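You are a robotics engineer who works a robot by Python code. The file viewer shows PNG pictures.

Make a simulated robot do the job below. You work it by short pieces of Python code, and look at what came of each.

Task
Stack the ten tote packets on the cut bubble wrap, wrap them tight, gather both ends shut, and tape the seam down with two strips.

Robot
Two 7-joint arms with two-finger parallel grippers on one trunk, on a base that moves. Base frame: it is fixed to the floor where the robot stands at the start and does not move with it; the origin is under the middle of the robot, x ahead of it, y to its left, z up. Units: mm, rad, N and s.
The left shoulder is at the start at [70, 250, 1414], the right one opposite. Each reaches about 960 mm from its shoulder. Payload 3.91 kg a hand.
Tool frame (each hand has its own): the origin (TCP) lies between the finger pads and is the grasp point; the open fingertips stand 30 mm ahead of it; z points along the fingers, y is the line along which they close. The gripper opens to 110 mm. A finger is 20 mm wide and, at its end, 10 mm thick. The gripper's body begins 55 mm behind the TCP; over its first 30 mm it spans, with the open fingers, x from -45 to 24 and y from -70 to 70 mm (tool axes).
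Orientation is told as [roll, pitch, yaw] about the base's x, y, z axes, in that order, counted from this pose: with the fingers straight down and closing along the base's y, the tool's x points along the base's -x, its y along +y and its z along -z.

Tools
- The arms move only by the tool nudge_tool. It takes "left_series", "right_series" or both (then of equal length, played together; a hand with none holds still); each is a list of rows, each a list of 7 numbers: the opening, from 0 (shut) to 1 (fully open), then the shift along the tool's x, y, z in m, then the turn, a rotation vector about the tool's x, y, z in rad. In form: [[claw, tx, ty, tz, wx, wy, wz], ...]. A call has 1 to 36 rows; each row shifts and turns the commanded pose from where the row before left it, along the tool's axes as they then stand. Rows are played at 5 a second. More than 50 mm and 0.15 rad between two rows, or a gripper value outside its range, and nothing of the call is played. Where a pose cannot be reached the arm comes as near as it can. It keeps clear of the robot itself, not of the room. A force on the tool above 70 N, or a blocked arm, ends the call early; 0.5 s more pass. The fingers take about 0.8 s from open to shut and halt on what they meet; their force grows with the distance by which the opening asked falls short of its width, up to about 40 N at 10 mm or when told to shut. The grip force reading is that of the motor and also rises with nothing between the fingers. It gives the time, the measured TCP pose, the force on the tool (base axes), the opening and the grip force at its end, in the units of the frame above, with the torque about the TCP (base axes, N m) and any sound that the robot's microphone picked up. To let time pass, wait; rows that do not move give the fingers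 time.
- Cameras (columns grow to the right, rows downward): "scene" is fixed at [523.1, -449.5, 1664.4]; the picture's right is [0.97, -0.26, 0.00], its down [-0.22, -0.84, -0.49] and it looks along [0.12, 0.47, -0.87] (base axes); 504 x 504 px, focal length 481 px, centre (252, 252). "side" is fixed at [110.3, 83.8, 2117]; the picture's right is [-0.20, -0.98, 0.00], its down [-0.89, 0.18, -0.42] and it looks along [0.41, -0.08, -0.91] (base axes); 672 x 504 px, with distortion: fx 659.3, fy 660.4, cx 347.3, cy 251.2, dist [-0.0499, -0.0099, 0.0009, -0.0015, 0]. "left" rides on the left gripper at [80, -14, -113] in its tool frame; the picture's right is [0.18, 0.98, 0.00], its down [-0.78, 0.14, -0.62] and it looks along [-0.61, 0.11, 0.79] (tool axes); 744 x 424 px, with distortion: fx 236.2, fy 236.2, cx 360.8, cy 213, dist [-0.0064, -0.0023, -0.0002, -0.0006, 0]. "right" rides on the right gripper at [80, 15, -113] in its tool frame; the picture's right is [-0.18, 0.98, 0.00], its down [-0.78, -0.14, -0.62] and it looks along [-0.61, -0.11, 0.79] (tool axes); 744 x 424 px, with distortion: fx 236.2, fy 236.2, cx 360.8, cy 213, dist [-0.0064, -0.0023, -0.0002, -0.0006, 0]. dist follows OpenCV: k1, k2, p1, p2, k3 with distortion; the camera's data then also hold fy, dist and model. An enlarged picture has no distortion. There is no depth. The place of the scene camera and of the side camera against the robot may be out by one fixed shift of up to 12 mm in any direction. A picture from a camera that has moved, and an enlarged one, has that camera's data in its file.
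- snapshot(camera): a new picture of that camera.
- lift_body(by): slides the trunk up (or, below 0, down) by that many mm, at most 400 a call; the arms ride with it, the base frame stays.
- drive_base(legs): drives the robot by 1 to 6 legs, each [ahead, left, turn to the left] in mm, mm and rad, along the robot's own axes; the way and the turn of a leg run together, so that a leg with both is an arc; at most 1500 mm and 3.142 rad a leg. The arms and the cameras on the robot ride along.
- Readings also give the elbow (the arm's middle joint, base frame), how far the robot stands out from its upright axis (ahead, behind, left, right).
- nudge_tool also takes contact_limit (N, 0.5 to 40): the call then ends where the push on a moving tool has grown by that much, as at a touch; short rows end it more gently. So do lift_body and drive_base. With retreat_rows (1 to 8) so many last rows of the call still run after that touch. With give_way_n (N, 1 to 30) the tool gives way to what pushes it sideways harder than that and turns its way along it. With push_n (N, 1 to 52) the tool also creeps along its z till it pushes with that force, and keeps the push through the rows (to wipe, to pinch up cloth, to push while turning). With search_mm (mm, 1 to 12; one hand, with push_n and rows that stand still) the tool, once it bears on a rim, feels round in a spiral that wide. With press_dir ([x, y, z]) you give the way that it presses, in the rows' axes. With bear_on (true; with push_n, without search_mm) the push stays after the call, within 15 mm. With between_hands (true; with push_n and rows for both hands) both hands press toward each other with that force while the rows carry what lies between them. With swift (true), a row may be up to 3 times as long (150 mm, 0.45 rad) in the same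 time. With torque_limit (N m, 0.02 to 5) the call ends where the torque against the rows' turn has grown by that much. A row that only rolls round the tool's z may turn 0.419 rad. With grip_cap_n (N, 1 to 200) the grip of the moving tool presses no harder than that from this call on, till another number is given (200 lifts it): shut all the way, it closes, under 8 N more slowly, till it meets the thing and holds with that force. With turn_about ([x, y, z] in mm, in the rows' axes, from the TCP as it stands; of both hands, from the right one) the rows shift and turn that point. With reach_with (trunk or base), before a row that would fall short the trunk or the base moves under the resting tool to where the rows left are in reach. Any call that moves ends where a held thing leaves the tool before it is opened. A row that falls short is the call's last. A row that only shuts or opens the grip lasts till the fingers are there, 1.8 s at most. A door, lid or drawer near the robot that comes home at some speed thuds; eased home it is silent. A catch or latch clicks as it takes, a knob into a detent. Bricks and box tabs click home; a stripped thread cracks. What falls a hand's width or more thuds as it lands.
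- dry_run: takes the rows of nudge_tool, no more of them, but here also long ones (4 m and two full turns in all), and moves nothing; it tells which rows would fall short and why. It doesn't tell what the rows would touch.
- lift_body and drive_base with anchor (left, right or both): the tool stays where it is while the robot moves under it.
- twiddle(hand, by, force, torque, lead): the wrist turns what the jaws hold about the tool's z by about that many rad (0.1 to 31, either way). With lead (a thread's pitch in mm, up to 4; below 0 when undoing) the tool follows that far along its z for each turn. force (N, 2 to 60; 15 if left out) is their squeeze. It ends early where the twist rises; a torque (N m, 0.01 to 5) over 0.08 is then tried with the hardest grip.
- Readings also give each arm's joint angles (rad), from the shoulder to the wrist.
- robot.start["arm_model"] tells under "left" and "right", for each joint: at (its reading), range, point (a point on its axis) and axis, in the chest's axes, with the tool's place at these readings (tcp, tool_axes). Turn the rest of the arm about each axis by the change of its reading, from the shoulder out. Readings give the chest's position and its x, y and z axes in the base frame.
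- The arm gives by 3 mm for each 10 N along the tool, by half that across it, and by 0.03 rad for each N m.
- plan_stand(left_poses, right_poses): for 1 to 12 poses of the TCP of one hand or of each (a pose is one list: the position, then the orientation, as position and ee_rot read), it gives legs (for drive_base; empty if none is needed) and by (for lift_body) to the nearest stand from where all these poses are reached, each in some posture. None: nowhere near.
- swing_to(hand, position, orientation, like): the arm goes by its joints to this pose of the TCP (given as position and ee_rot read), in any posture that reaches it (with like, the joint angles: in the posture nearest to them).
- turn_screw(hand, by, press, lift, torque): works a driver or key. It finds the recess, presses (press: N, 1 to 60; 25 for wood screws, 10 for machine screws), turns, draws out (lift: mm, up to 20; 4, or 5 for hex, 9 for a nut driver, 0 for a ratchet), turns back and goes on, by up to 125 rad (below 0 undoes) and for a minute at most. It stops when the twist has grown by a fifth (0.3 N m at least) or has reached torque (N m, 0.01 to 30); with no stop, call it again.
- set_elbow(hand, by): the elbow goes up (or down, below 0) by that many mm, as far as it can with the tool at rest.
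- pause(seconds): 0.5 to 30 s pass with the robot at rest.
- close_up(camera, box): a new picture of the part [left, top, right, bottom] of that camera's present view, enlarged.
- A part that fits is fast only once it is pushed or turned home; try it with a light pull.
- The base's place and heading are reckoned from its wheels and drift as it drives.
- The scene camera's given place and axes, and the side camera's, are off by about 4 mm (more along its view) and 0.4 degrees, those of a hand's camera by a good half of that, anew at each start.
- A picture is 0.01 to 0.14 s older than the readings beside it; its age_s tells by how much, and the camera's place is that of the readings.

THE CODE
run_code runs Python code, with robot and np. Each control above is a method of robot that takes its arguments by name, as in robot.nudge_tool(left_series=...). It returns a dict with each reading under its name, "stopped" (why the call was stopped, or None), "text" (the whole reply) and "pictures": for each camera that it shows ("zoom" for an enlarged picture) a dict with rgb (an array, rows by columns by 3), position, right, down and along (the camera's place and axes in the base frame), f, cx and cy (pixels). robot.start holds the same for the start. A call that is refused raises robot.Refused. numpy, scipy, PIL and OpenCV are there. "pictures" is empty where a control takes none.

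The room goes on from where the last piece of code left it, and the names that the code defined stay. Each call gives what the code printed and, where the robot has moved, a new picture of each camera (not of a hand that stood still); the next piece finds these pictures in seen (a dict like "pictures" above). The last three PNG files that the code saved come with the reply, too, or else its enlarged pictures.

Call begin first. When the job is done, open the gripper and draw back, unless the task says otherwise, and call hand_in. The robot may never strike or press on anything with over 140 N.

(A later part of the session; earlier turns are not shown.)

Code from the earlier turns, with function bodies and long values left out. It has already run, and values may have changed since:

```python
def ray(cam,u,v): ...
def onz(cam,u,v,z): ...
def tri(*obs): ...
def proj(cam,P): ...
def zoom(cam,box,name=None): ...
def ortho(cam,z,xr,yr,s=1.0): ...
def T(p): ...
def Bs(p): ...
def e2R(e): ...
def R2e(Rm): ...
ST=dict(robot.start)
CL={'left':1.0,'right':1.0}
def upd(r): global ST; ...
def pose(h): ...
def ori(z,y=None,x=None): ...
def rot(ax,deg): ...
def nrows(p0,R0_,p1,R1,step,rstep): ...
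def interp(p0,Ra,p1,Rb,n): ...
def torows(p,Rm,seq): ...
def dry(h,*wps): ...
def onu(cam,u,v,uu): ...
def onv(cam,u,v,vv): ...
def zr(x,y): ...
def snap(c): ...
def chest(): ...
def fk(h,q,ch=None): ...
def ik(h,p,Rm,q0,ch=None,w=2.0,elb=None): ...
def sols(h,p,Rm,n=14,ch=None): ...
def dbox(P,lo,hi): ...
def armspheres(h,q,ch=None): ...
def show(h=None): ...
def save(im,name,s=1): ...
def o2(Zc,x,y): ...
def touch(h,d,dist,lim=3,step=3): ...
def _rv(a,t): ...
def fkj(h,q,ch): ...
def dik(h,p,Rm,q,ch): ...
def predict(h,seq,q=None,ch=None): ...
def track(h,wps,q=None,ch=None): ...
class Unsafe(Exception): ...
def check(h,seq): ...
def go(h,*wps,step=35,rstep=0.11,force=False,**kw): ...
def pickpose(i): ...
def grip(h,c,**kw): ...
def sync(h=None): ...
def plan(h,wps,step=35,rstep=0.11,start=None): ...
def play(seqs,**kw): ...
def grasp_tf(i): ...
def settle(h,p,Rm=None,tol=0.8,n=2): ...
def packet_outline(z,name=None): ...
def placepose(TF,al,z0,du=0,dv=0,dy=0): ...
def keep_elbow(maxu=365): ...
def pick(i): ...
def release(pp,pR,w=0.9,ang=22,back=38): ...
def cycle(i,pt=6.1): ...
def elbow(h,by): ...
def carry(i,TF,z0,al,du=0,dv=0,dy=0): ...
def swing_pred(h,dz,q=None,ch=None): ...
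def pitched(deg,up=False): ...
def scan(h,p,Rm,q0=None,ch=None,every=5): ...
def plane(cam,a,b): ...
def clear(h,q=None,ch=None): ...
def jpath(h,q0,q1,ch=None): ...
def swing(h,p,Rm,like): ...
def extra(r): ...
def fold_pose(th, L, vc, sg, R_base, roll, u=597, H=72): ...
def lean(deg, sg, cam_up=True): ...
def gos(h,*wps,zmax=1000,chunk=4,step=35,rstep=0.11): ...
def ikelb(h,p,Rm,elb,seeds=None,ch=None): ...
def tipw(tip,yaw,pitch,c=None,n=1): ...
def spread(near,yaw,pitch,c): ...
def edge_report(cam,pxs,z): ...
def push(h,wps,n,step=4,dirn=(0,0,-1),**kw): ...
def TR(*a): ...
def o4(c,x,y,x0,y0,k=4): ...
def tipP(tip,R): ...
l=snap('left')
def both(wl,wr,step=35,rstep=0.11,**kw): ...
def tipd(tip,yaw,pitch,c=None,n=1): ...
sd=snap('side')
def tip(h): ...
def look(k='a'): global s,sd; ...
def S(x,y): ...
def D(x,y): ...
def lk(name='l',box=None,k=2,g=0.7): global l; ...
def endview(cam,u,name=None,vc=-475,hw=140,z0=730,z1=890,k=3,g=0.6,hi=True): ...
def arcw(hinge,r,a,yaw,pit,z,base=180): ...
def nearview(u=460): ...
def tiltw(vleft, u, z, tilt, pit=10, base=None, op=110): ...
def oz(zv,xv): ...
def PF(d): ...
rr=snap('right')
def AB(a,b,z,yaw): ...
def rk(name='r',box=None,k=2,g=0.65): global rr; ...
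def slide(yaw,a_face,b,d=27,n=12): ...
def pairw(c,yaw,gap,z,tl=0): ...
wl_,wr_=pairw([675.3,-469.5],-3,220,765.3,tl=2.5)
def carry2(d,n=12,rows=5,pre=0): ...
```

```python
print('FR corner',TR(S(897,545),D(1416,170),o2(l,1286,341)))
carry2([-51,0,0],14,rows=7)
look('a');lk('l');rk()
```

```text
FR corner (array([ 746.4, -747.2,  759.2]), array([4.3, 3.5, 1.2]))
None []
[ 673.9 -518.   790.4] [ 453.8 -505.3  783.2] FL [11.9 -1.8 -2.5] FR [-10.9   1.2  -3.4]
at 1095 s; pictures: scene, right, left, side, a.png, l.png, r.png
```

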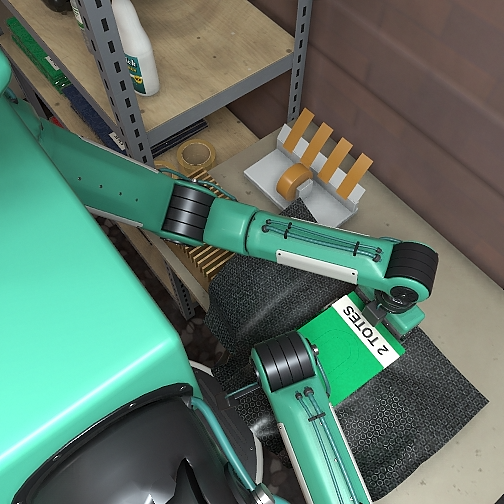

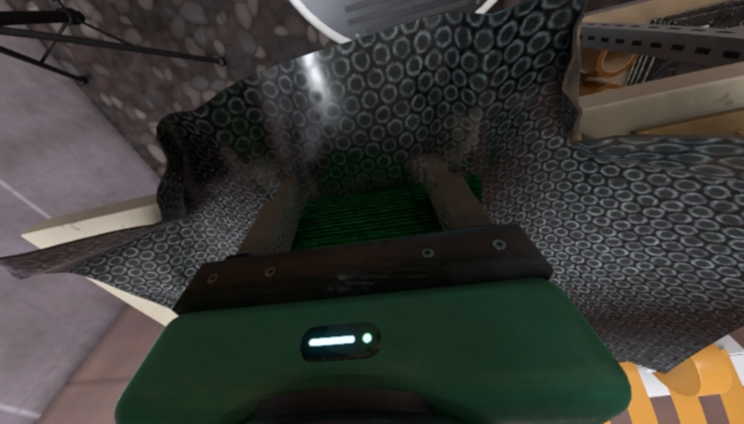

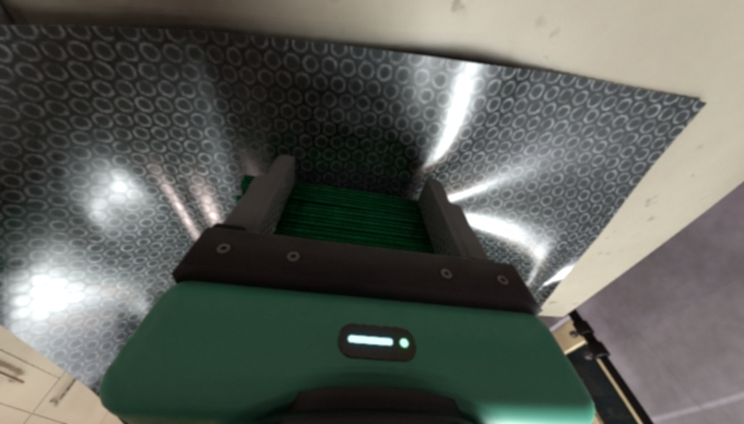

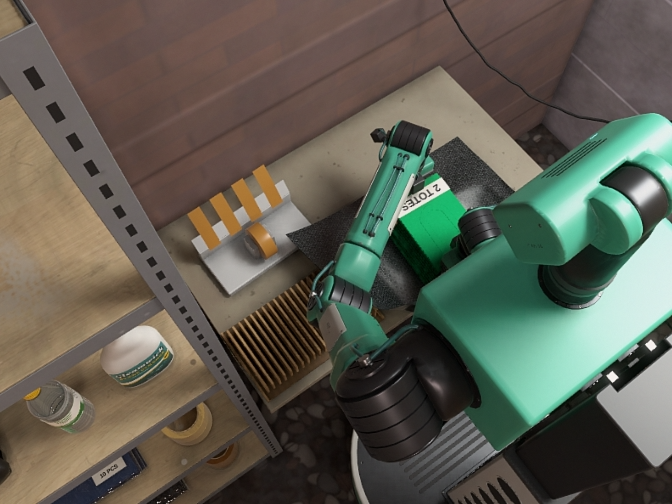

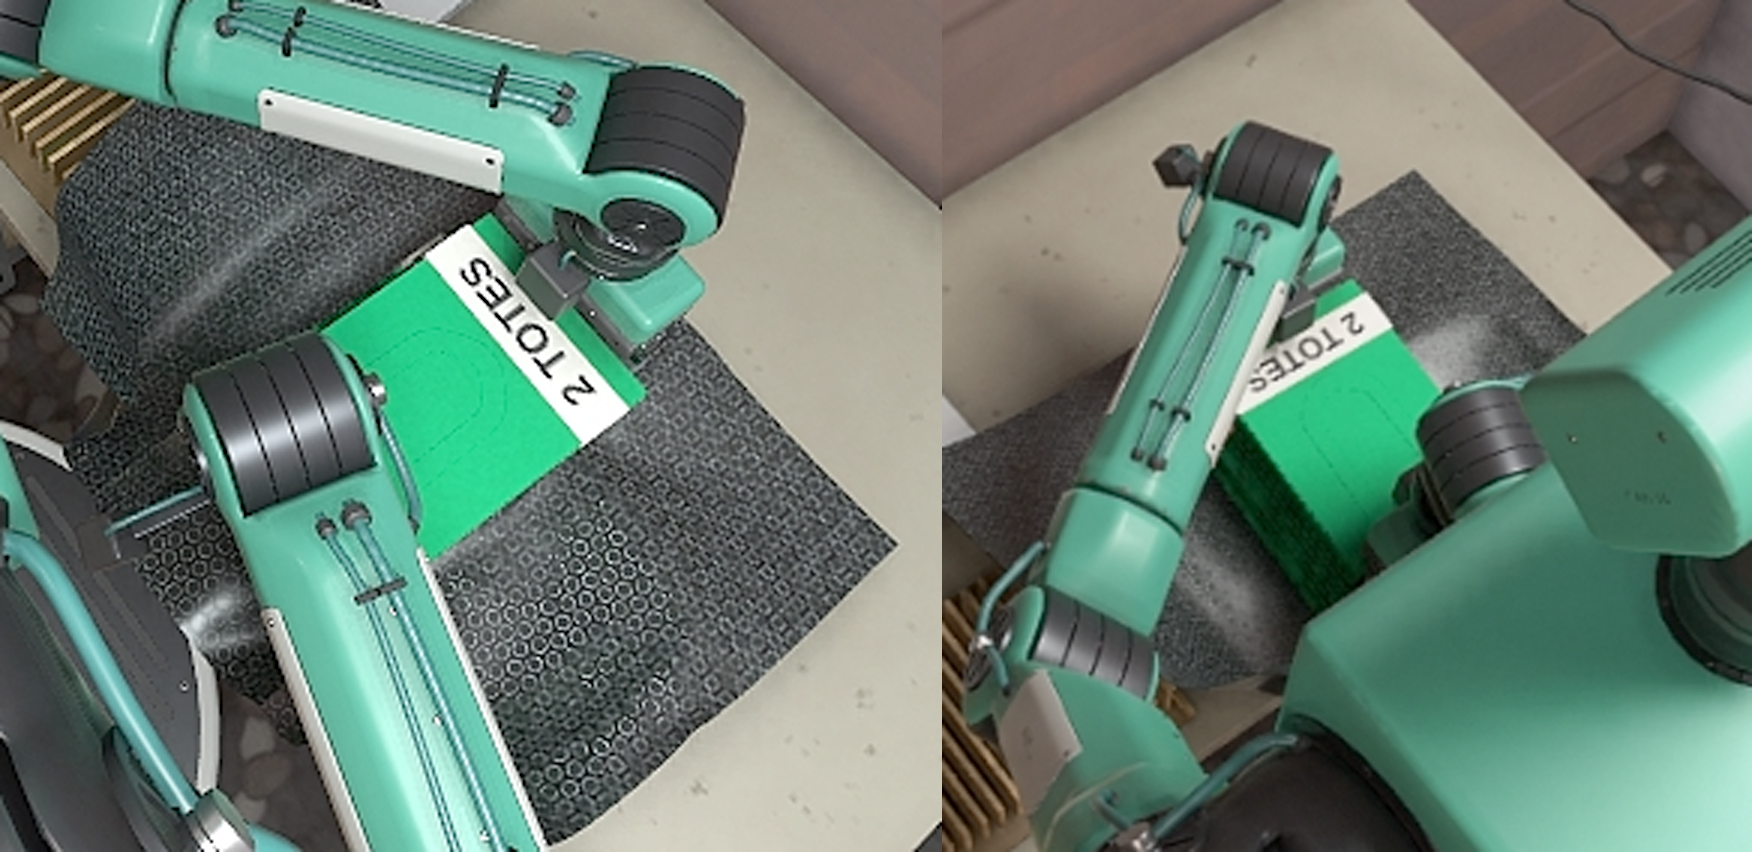

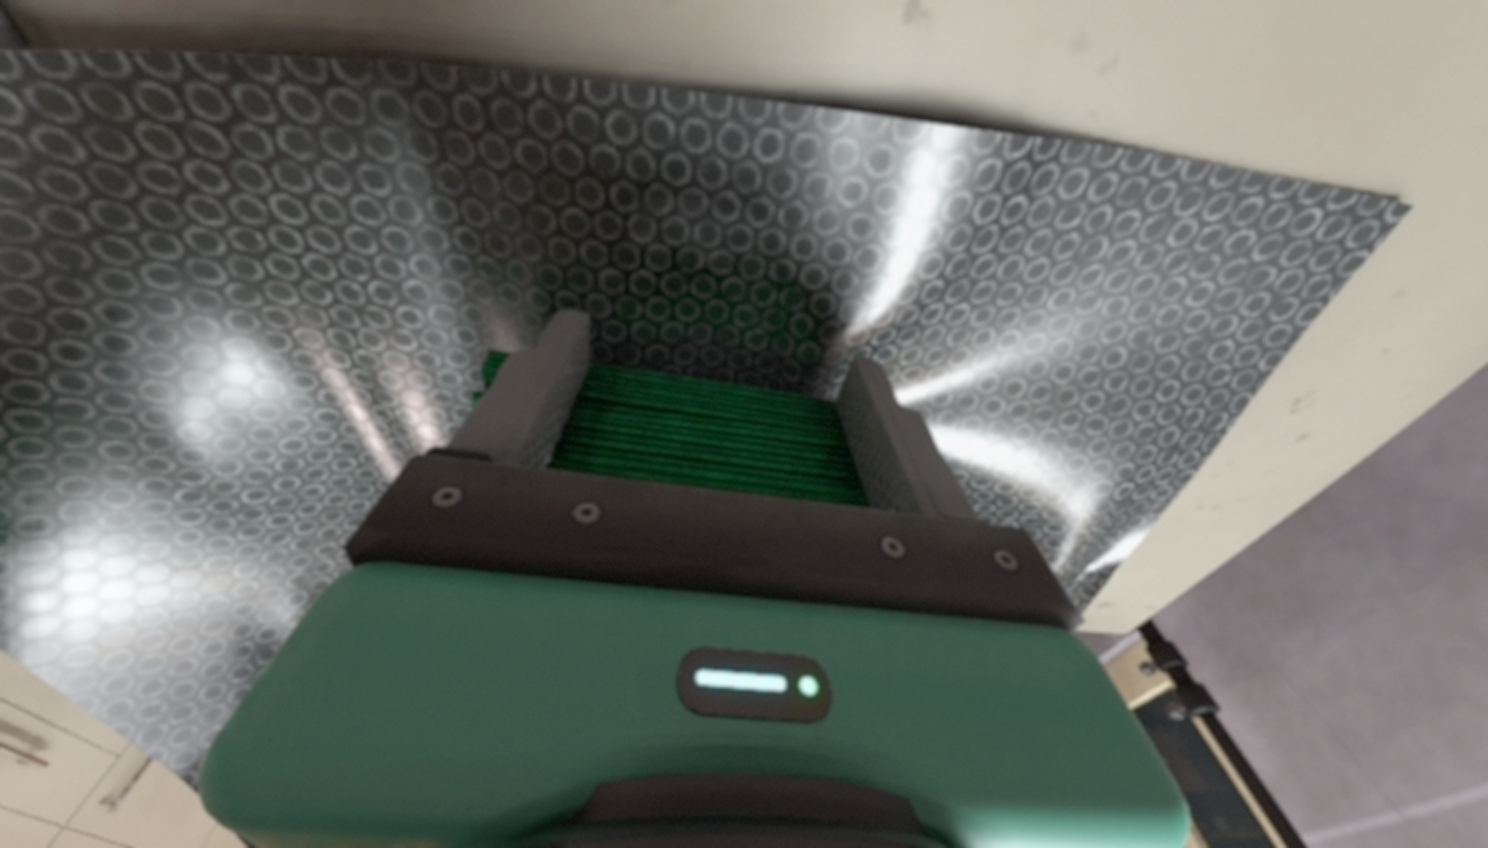

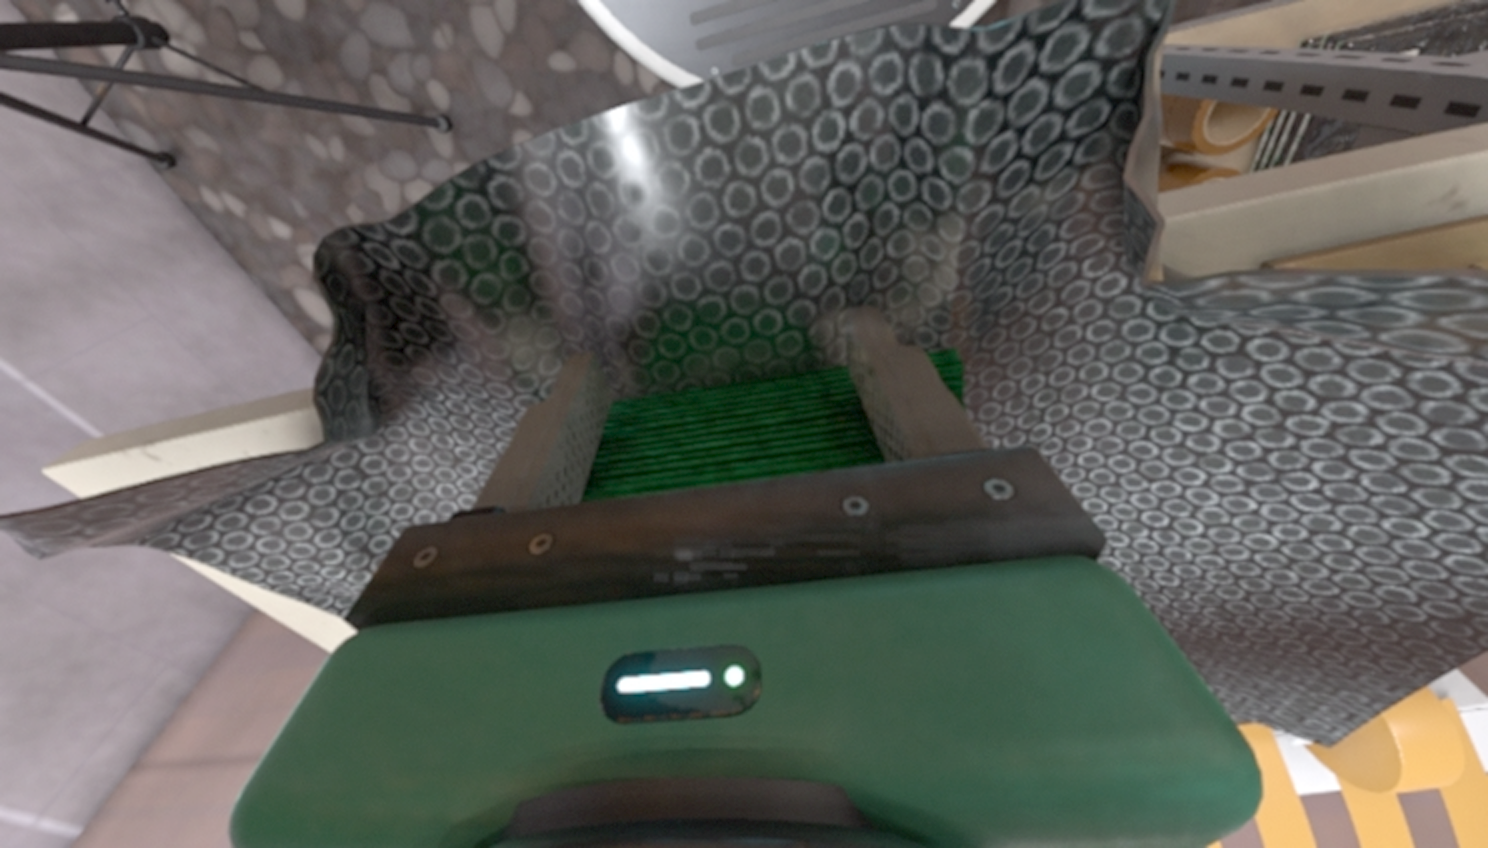

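```python
print('FR corner',TR(S(897,545),D(1416,170),o2(l,1412,206)))
for p in [(200,53),(600,80),(900,117),(1200,165),(1412,206)]: print('rim',T(onz(*o2(l,*p),765)))
for p in [(1412,206),(1250,400),(1090,610)]: print('right edge',T(onz(*o2(l,*p),764)))
print('scene right edge',T(onz(*S(897,545),764)),T(onz(*S(700,730),766)),T(onz(*S(590,825),766)))
for p in [(450,182),(700,86),(900,28)]: print('near rim',T(onz(*o2(rr,*p),772)),T(onz(*o2(rr,*p),790)))
print('bottom L',T(onz(*o2(rr,962,351),782)),T(onz(*o2(l,489,351),789)))
print('top R',T(onz(*S(646,393),858)),T(onz(*S(432,560),854)),'top L',T(onz(*S(488,212),858)),T(onz(*S(320,326),855)))
```

```text
FR corner (array([ 747.7, -748.1,  758.3]), array([3.3, 4.3, 1.3]))
rim [ 738.3 -361.7  765. ]
rim [ 745.4 -473.1  765. ]
rim [ 747.9 -560.9  765. ]
rim [ 748.6 -659.4  765. ]
rim [ 748.3 -740.9  765. ]
right edge [ 748.2 -742.3  764. ]
right edge [ 667.5 -754.   764. ]
right edge [ 491.9 -795.3  764. ]
scene right edge [ 748.1 -749.1  764. ] [ 575.1 -742.5  766. ] [ 490.4 -736.5  766. ]
near rim [ 385.  -571.9  772. ] [ 383.3 -562.   790. ]
near rim [ 379.5 -494.2  772. ] [ 378.4 -493.4  790. ]
near rim [ 379.2 -442.4  772. ] [ 378.2 -447.7  790. ]
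bottom L [ 473.  -423.5  782. ] [ 665.4 -437.   789. ]
top R [ 658.1 -592.1  858. ] [ 499.1 -582.   854. ] top L [ 668.3 -453.8  858. ] [ 540.5 -443.3  855. ]
at 1095 s; pictures: none, as the robot has not moved
```

```python
def carry3(d,yaw=0,n=12,rows=5,dl=(0,0,0)):
    d=np.array(d,float);ser={}
    for h in ('left','right'):
        Rm=pose(h)[1];dd=d+(np.array(dl,float) if h=='left' else 0);st=list(map(float,Rm.T@dd/rows/1000));w=list(map(float,Rm.T@np.array([0,0,np.radians(yaw)])/rows))
        ser[h+'_series']=[[CL[h]]+st+w]*rows
    pr,Rr=pose('right');mid=Rr.T@((pose('left')[0]-pr)/2)
    r=upd(robot.nudge_tool(**ser,push_n=n,between_hands=True,turn_about=list(map(float,mid))))
    sync();print(r['stopped'],tip('left'),tip('right'),'FL',T(ST['left_force']),'FR',T(ST['right_force']))
carry3([-1,-4,-6],3,14,rows=5)
carry3([0,0,-12],0,12,rows=5,dl=(0,0,-4))
show();look('a');lk('l')
```

```text
None [ 672.9 -516.4  784.9] [ 454.  -514.9  775.8] FL [13.4 -0.2 -2.6] FR [-14.1   0.4  -2.5]
None [ 671.9 -516.   771.1] [ 452.3 -514.8  767.3] FL [10.8 -0.6  6.7] FR [-12.8  -0.6   3.8]
left p [ 673.  -516.   801.1] z [-0.04, -0.0, -1.0] y [0.0, -1.0, 0.0] w 88.4 g 0.9 F [10.8 -0.6  6.7] elb [ 478.4 -205.3  974.2] q [0.61, -0.17, -1.02, 1.21, 0.46, -1.7, -2.12] {'table': 92}
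right p [ 451.3 -514.7  797.3] z [0.04, -0.0, -1.0] y [0.0, 1.0, -0.0] w 82.4 g 0.5 F [-12.8  -0.6   3.8] elb [ 321.9 -861.2  982.6] q [0.23, 0.7, -1.18, 2.23, 0.44, -1.63, 1.26] {'lamp': 91, 'cable': 65, 'table': 86}
at 1102 s; pictures: scene, right, left, side, a.png, l.png
```

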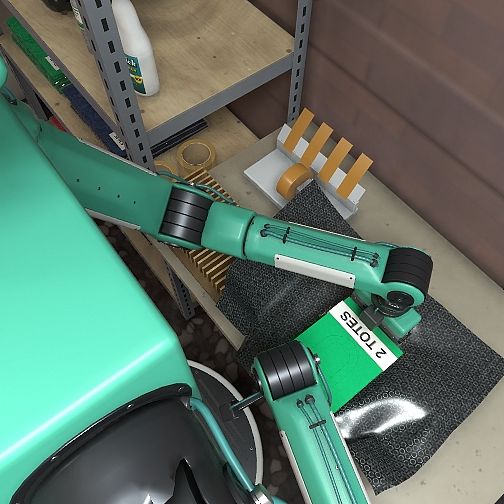

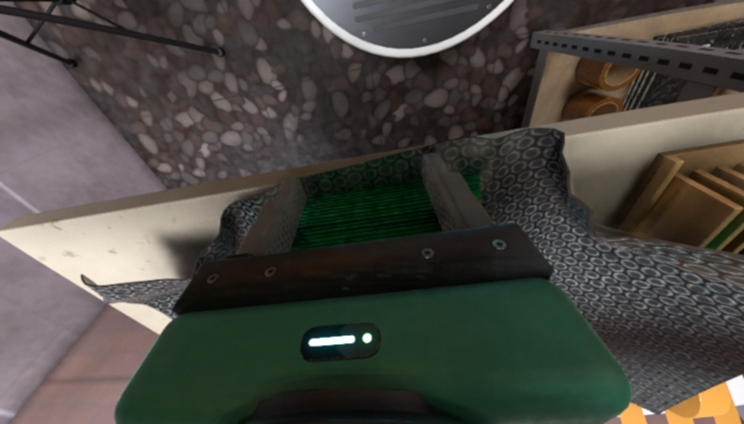

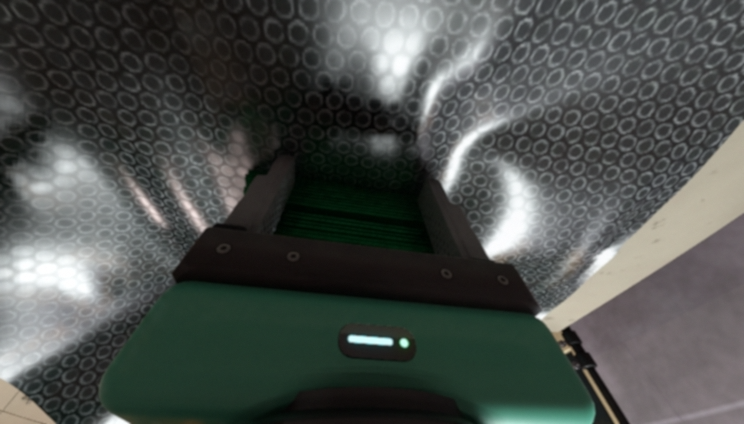

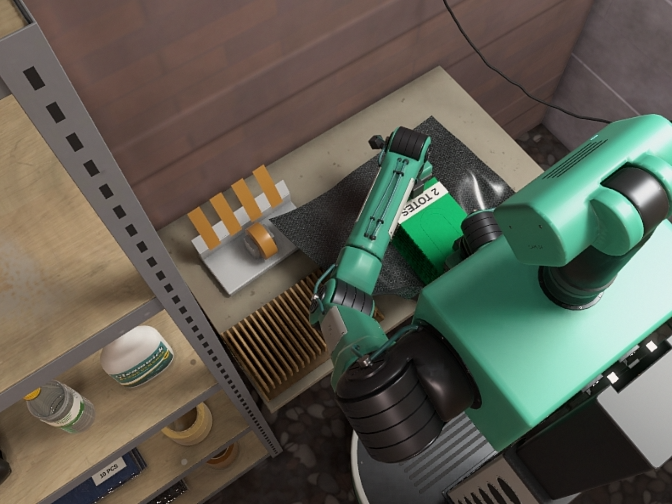

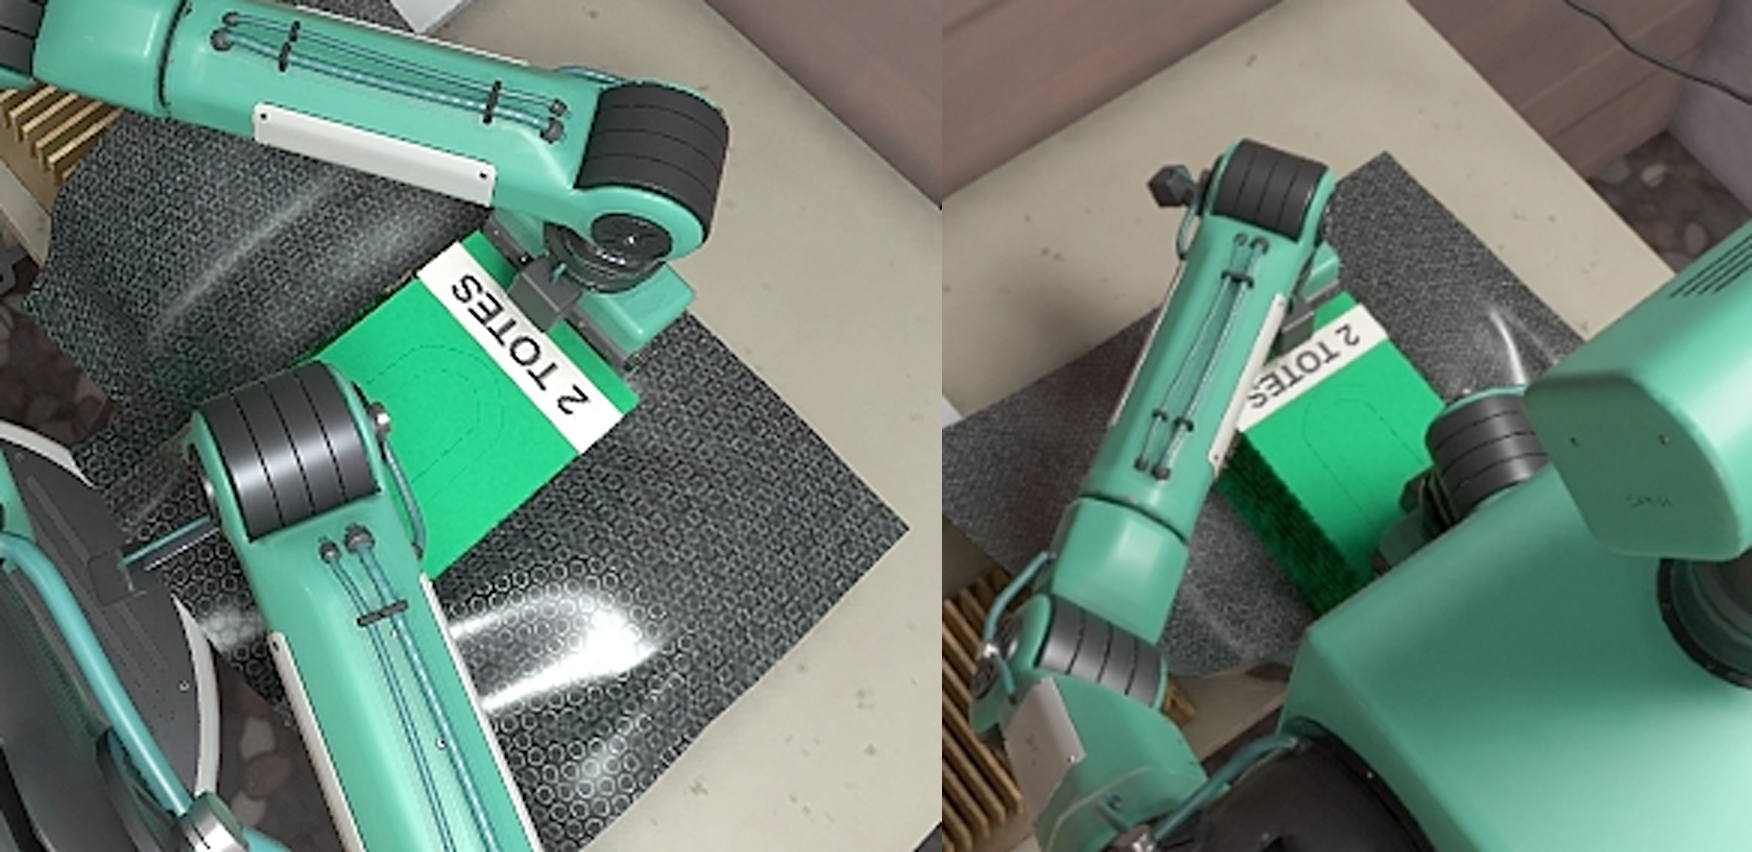

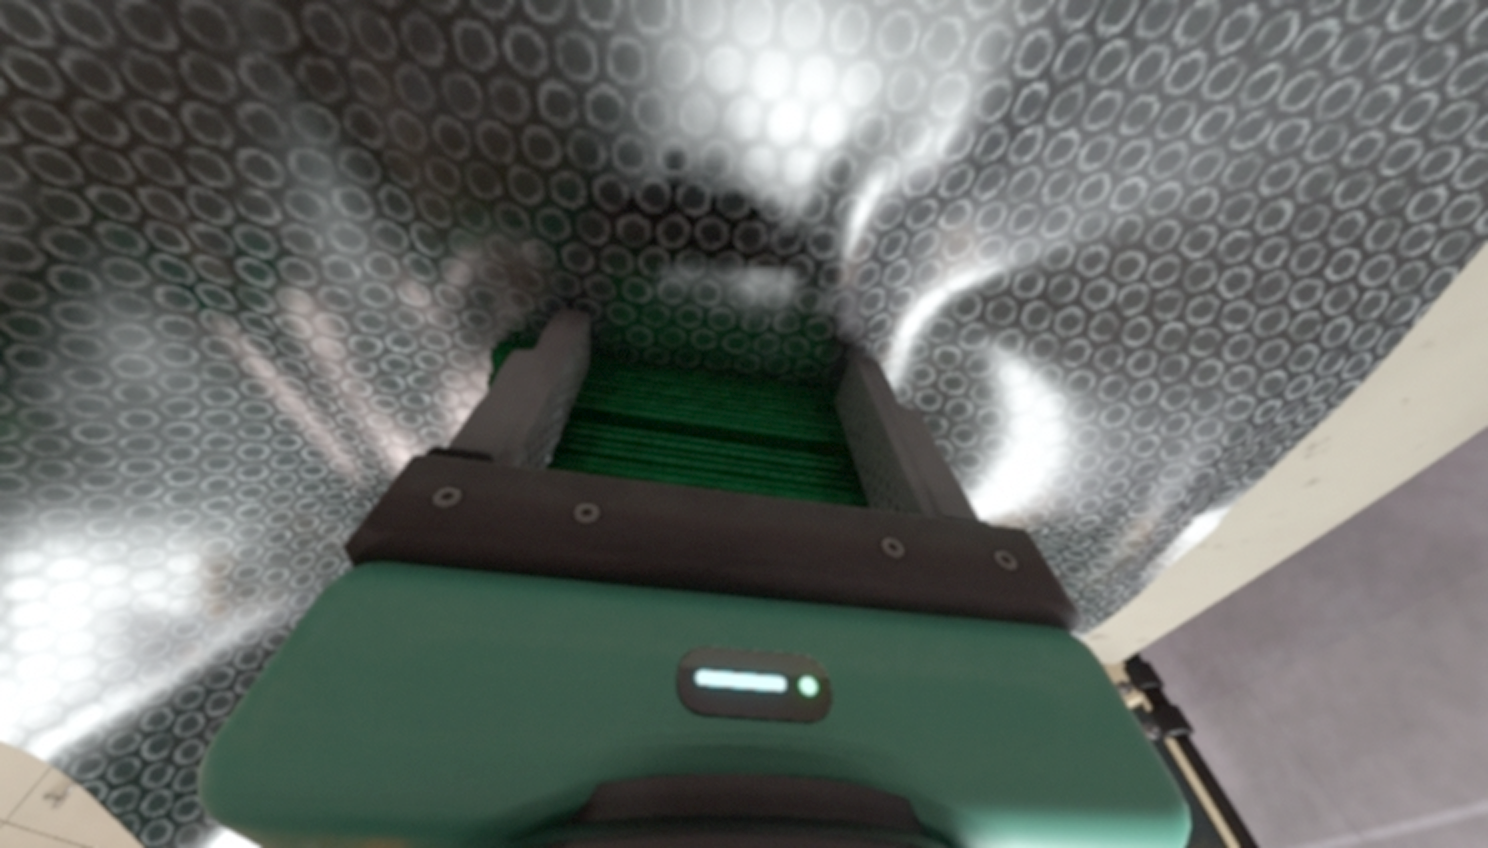

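```python
carry3([0,0,18],0,14,rows=2)
look('a');lk('l');rk()
```

```text
None [ 672.1 -514.   786.3] [ 452.8 -514.2  782. ] FL [14.5 -1.2 -1.4] FR [-13.6   1.2  -2.1]
at 1109 s; pictures: scene, right, left, side, a.png, l.png, r.png
```

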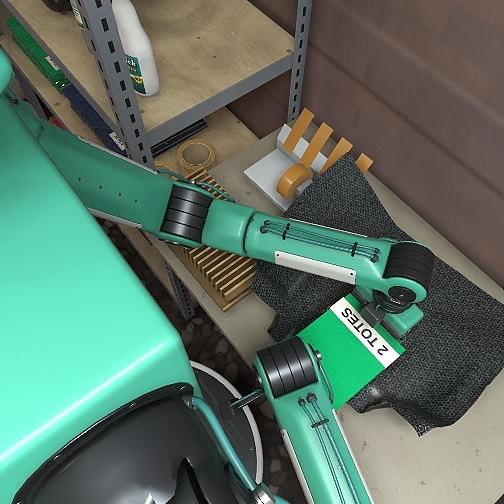

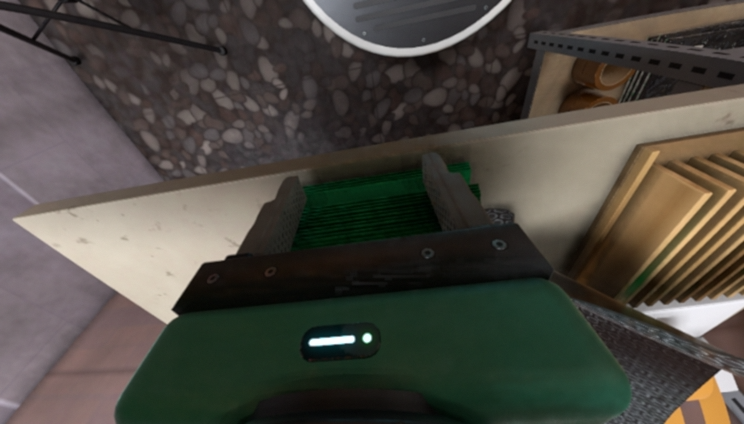

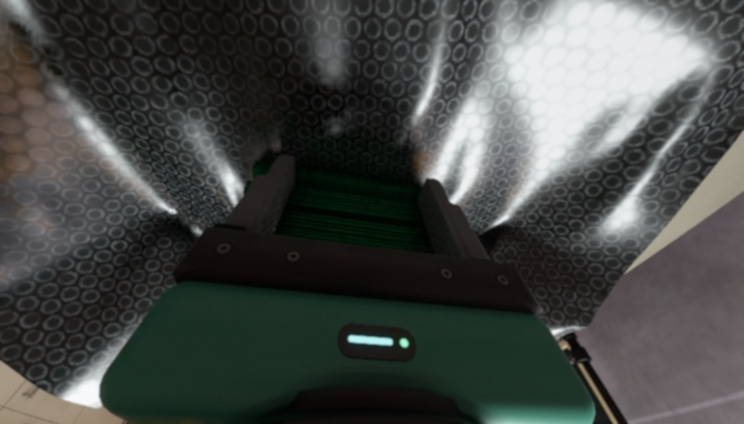

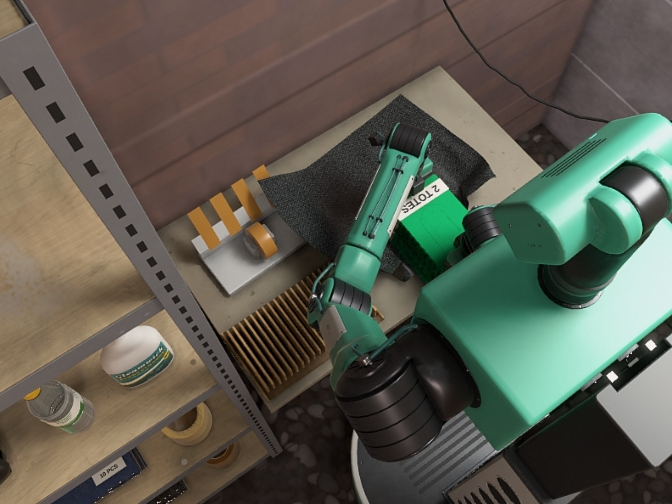

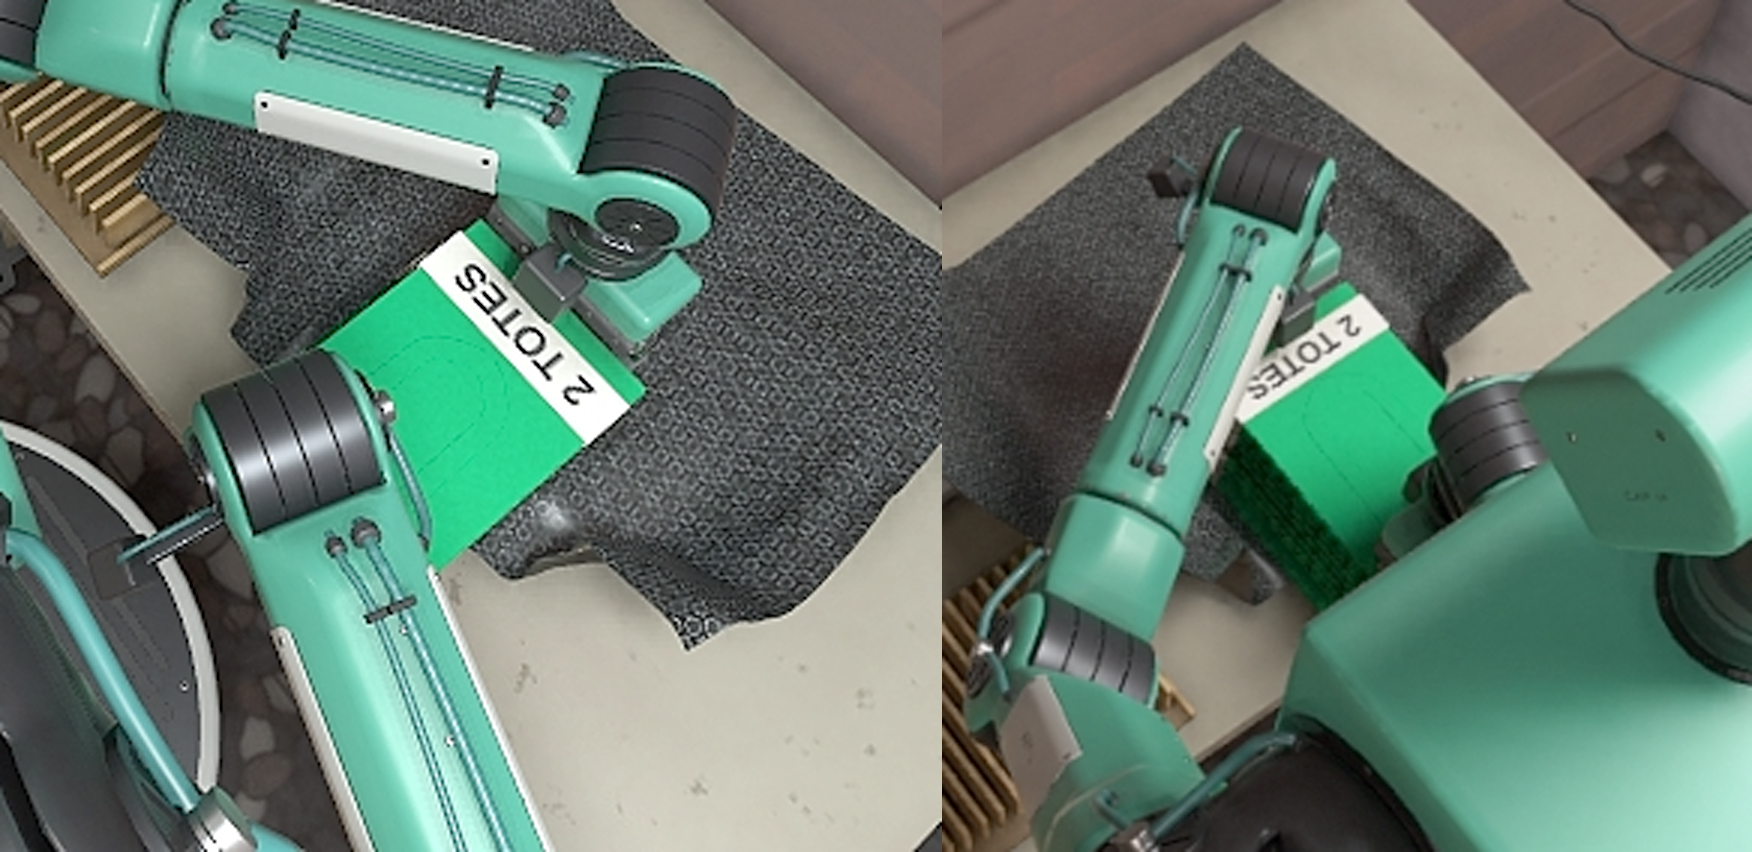

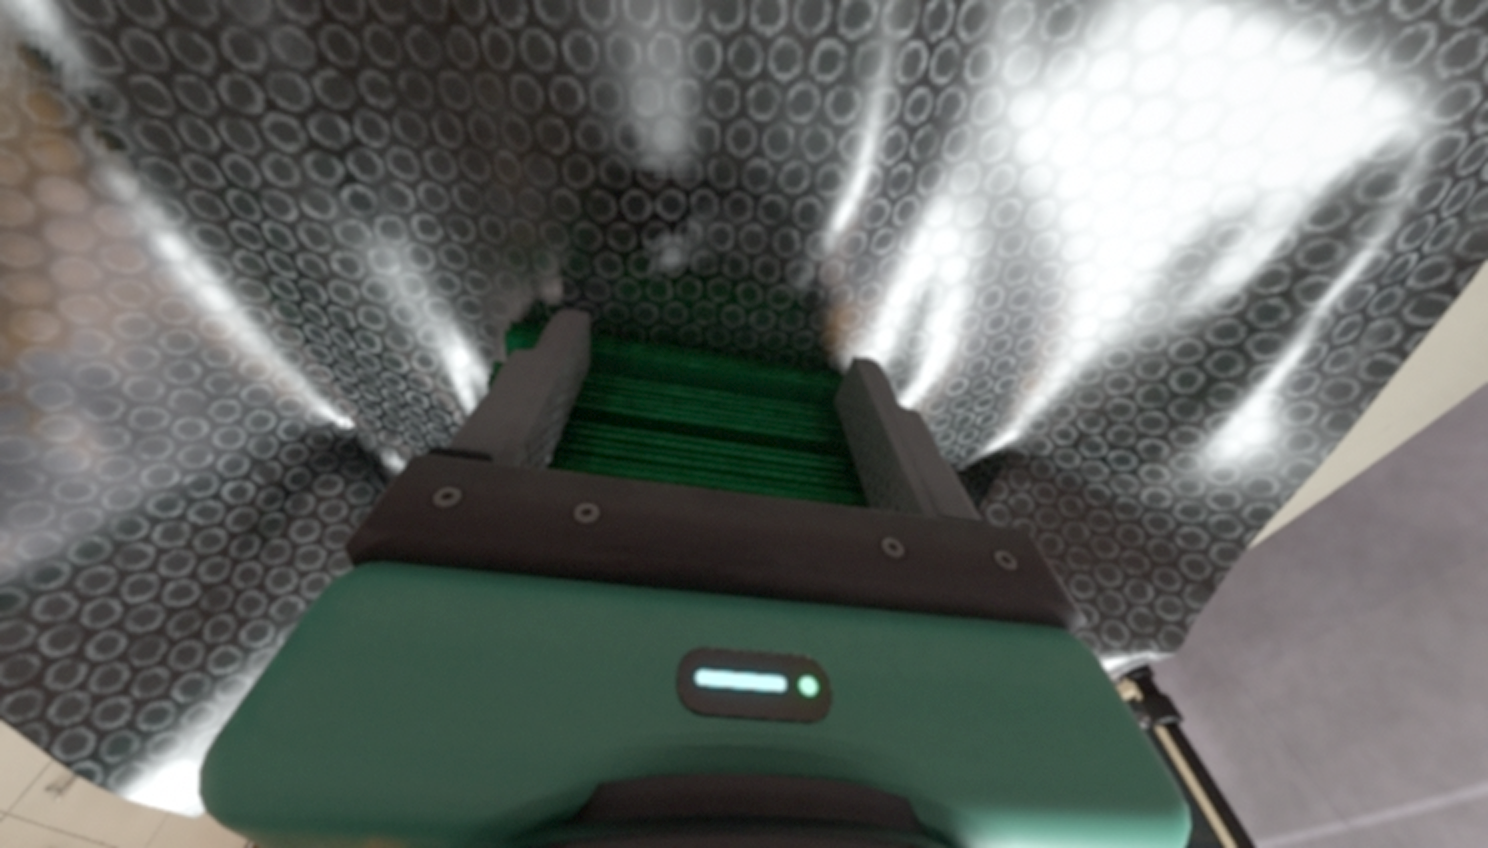

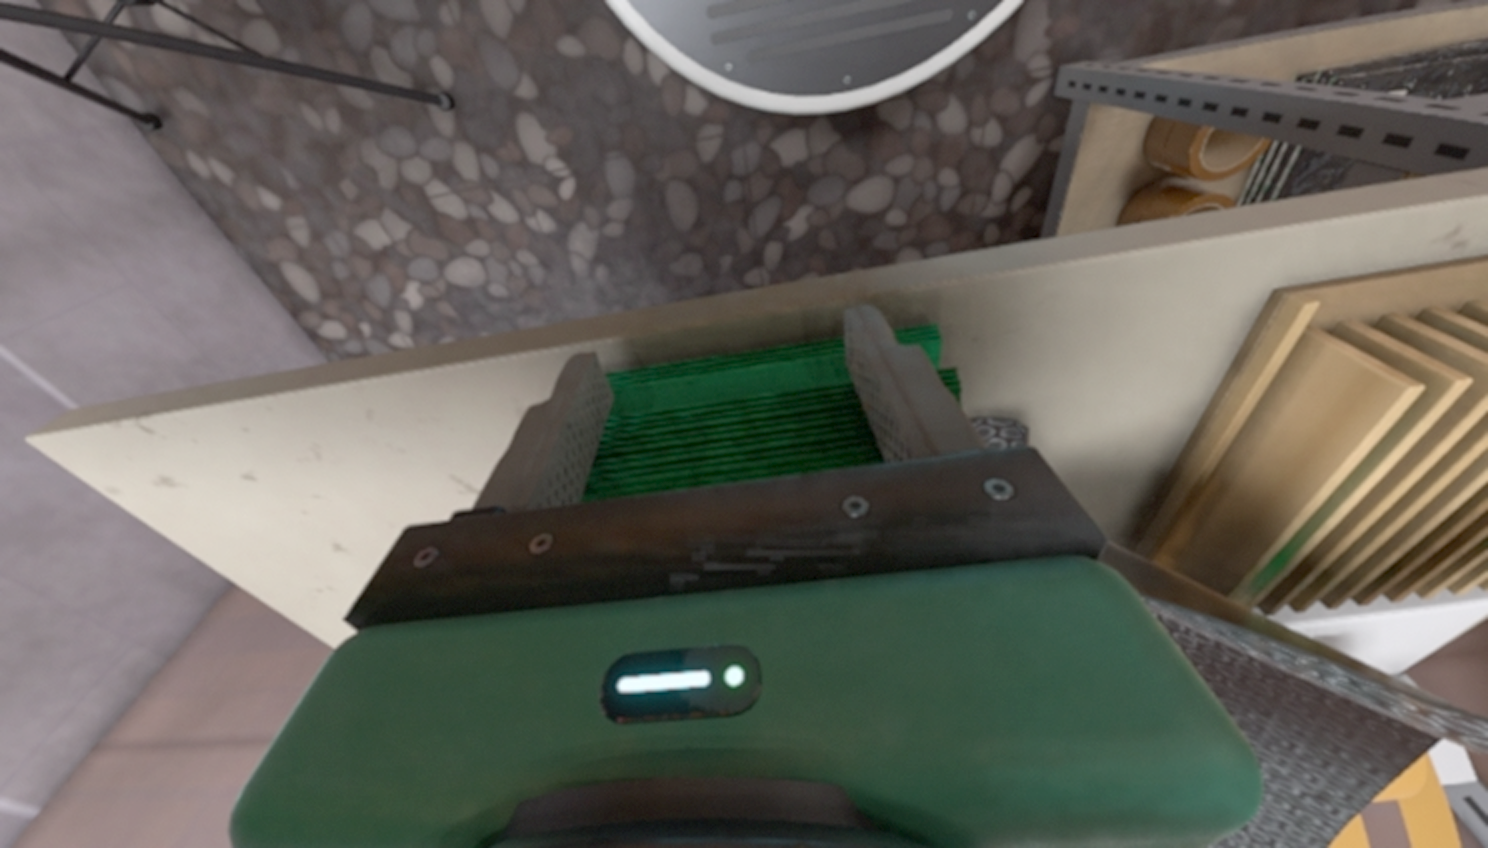

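```python
z1=zoom('side',[190,140,330,280],'z1.png')
z2=zoom('scene',[260,90,400,230],'z2.png')
z3=zoom('side',[360,170,480,290],'z3.png')
print(ST['t'])
```

```text
1107.4
at 1109 s; pictures: z1.png, z2.png, z3.png
```

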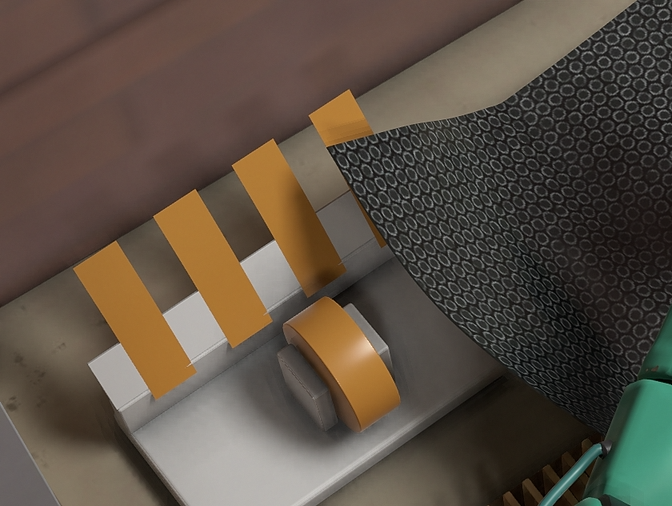

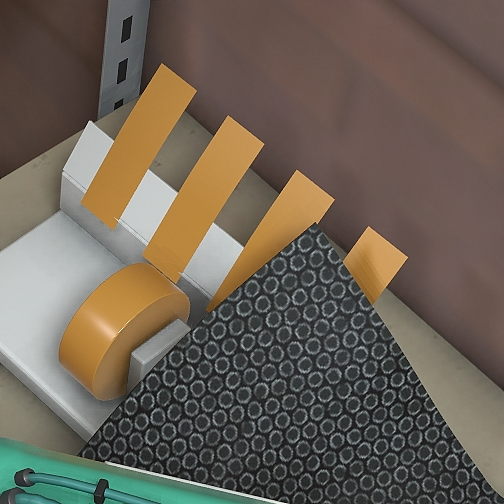

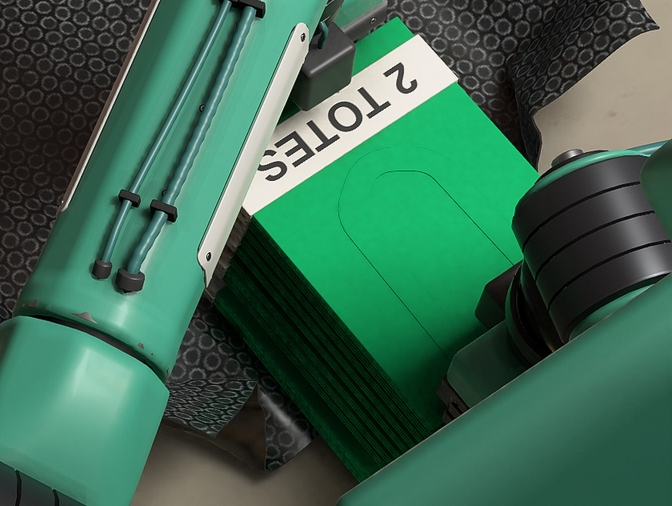

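```python
def unclamp(d=7):
    pl,Rl=pose('left');pr,Rr=pose('right');a=(pl-pr);a[2]=0;a/=np.linalg.norm(a)
    sync();both([(pl+a*d,Rl)],[(pr-a*d,Rr)]);sync()
    print('unclamped',tip('left'),tip('right'),T(ST['left_force']),T(ST['right_force']))
carry3([0,0,-7],0,12,rows=3)
for i in range(4):
    fz=ST['left_force'][2]+ST['right_force'][2]
    if fz>-2: break
    carry3([0,0,-2.5],0,12,rows=2)
unclamp()
look('a');lk('l');rk()
```

```text
None [ 672.5 -515.4  779.2] [ 453.1 -514.6  775.7] FL [12.1 -0.8 -2.3] FR [-12.9   1.1  -3.1]
None [ 672.7 -515.8  776.2] [ 453.8 -514.2  773.4] FL [12.6 -0.6 -2.2] FR [-12.8   0.1  -1.9]
None [ 671.9 -515.1  774.1] [ 454.  -515.1  772.2] FL [11.8 -0.6 -1.5] FR [-11.3   1.2  -2.1]
None [ 671.8 -515.2  773.8] [ 453.1 -515.4  769.8] FL [12.7 -1.   2.3] FR [-11.8   0.9  -2.4]
unclamped [ 675.2 -516.4  772. ] [ 450.9 -515.5  771.6] [-0.1 -0.2 -0.8] [-0.2 -0.   0. ]
at 1113 s; pictures: scene, right, left, side, a.png, l.png, r.png
```

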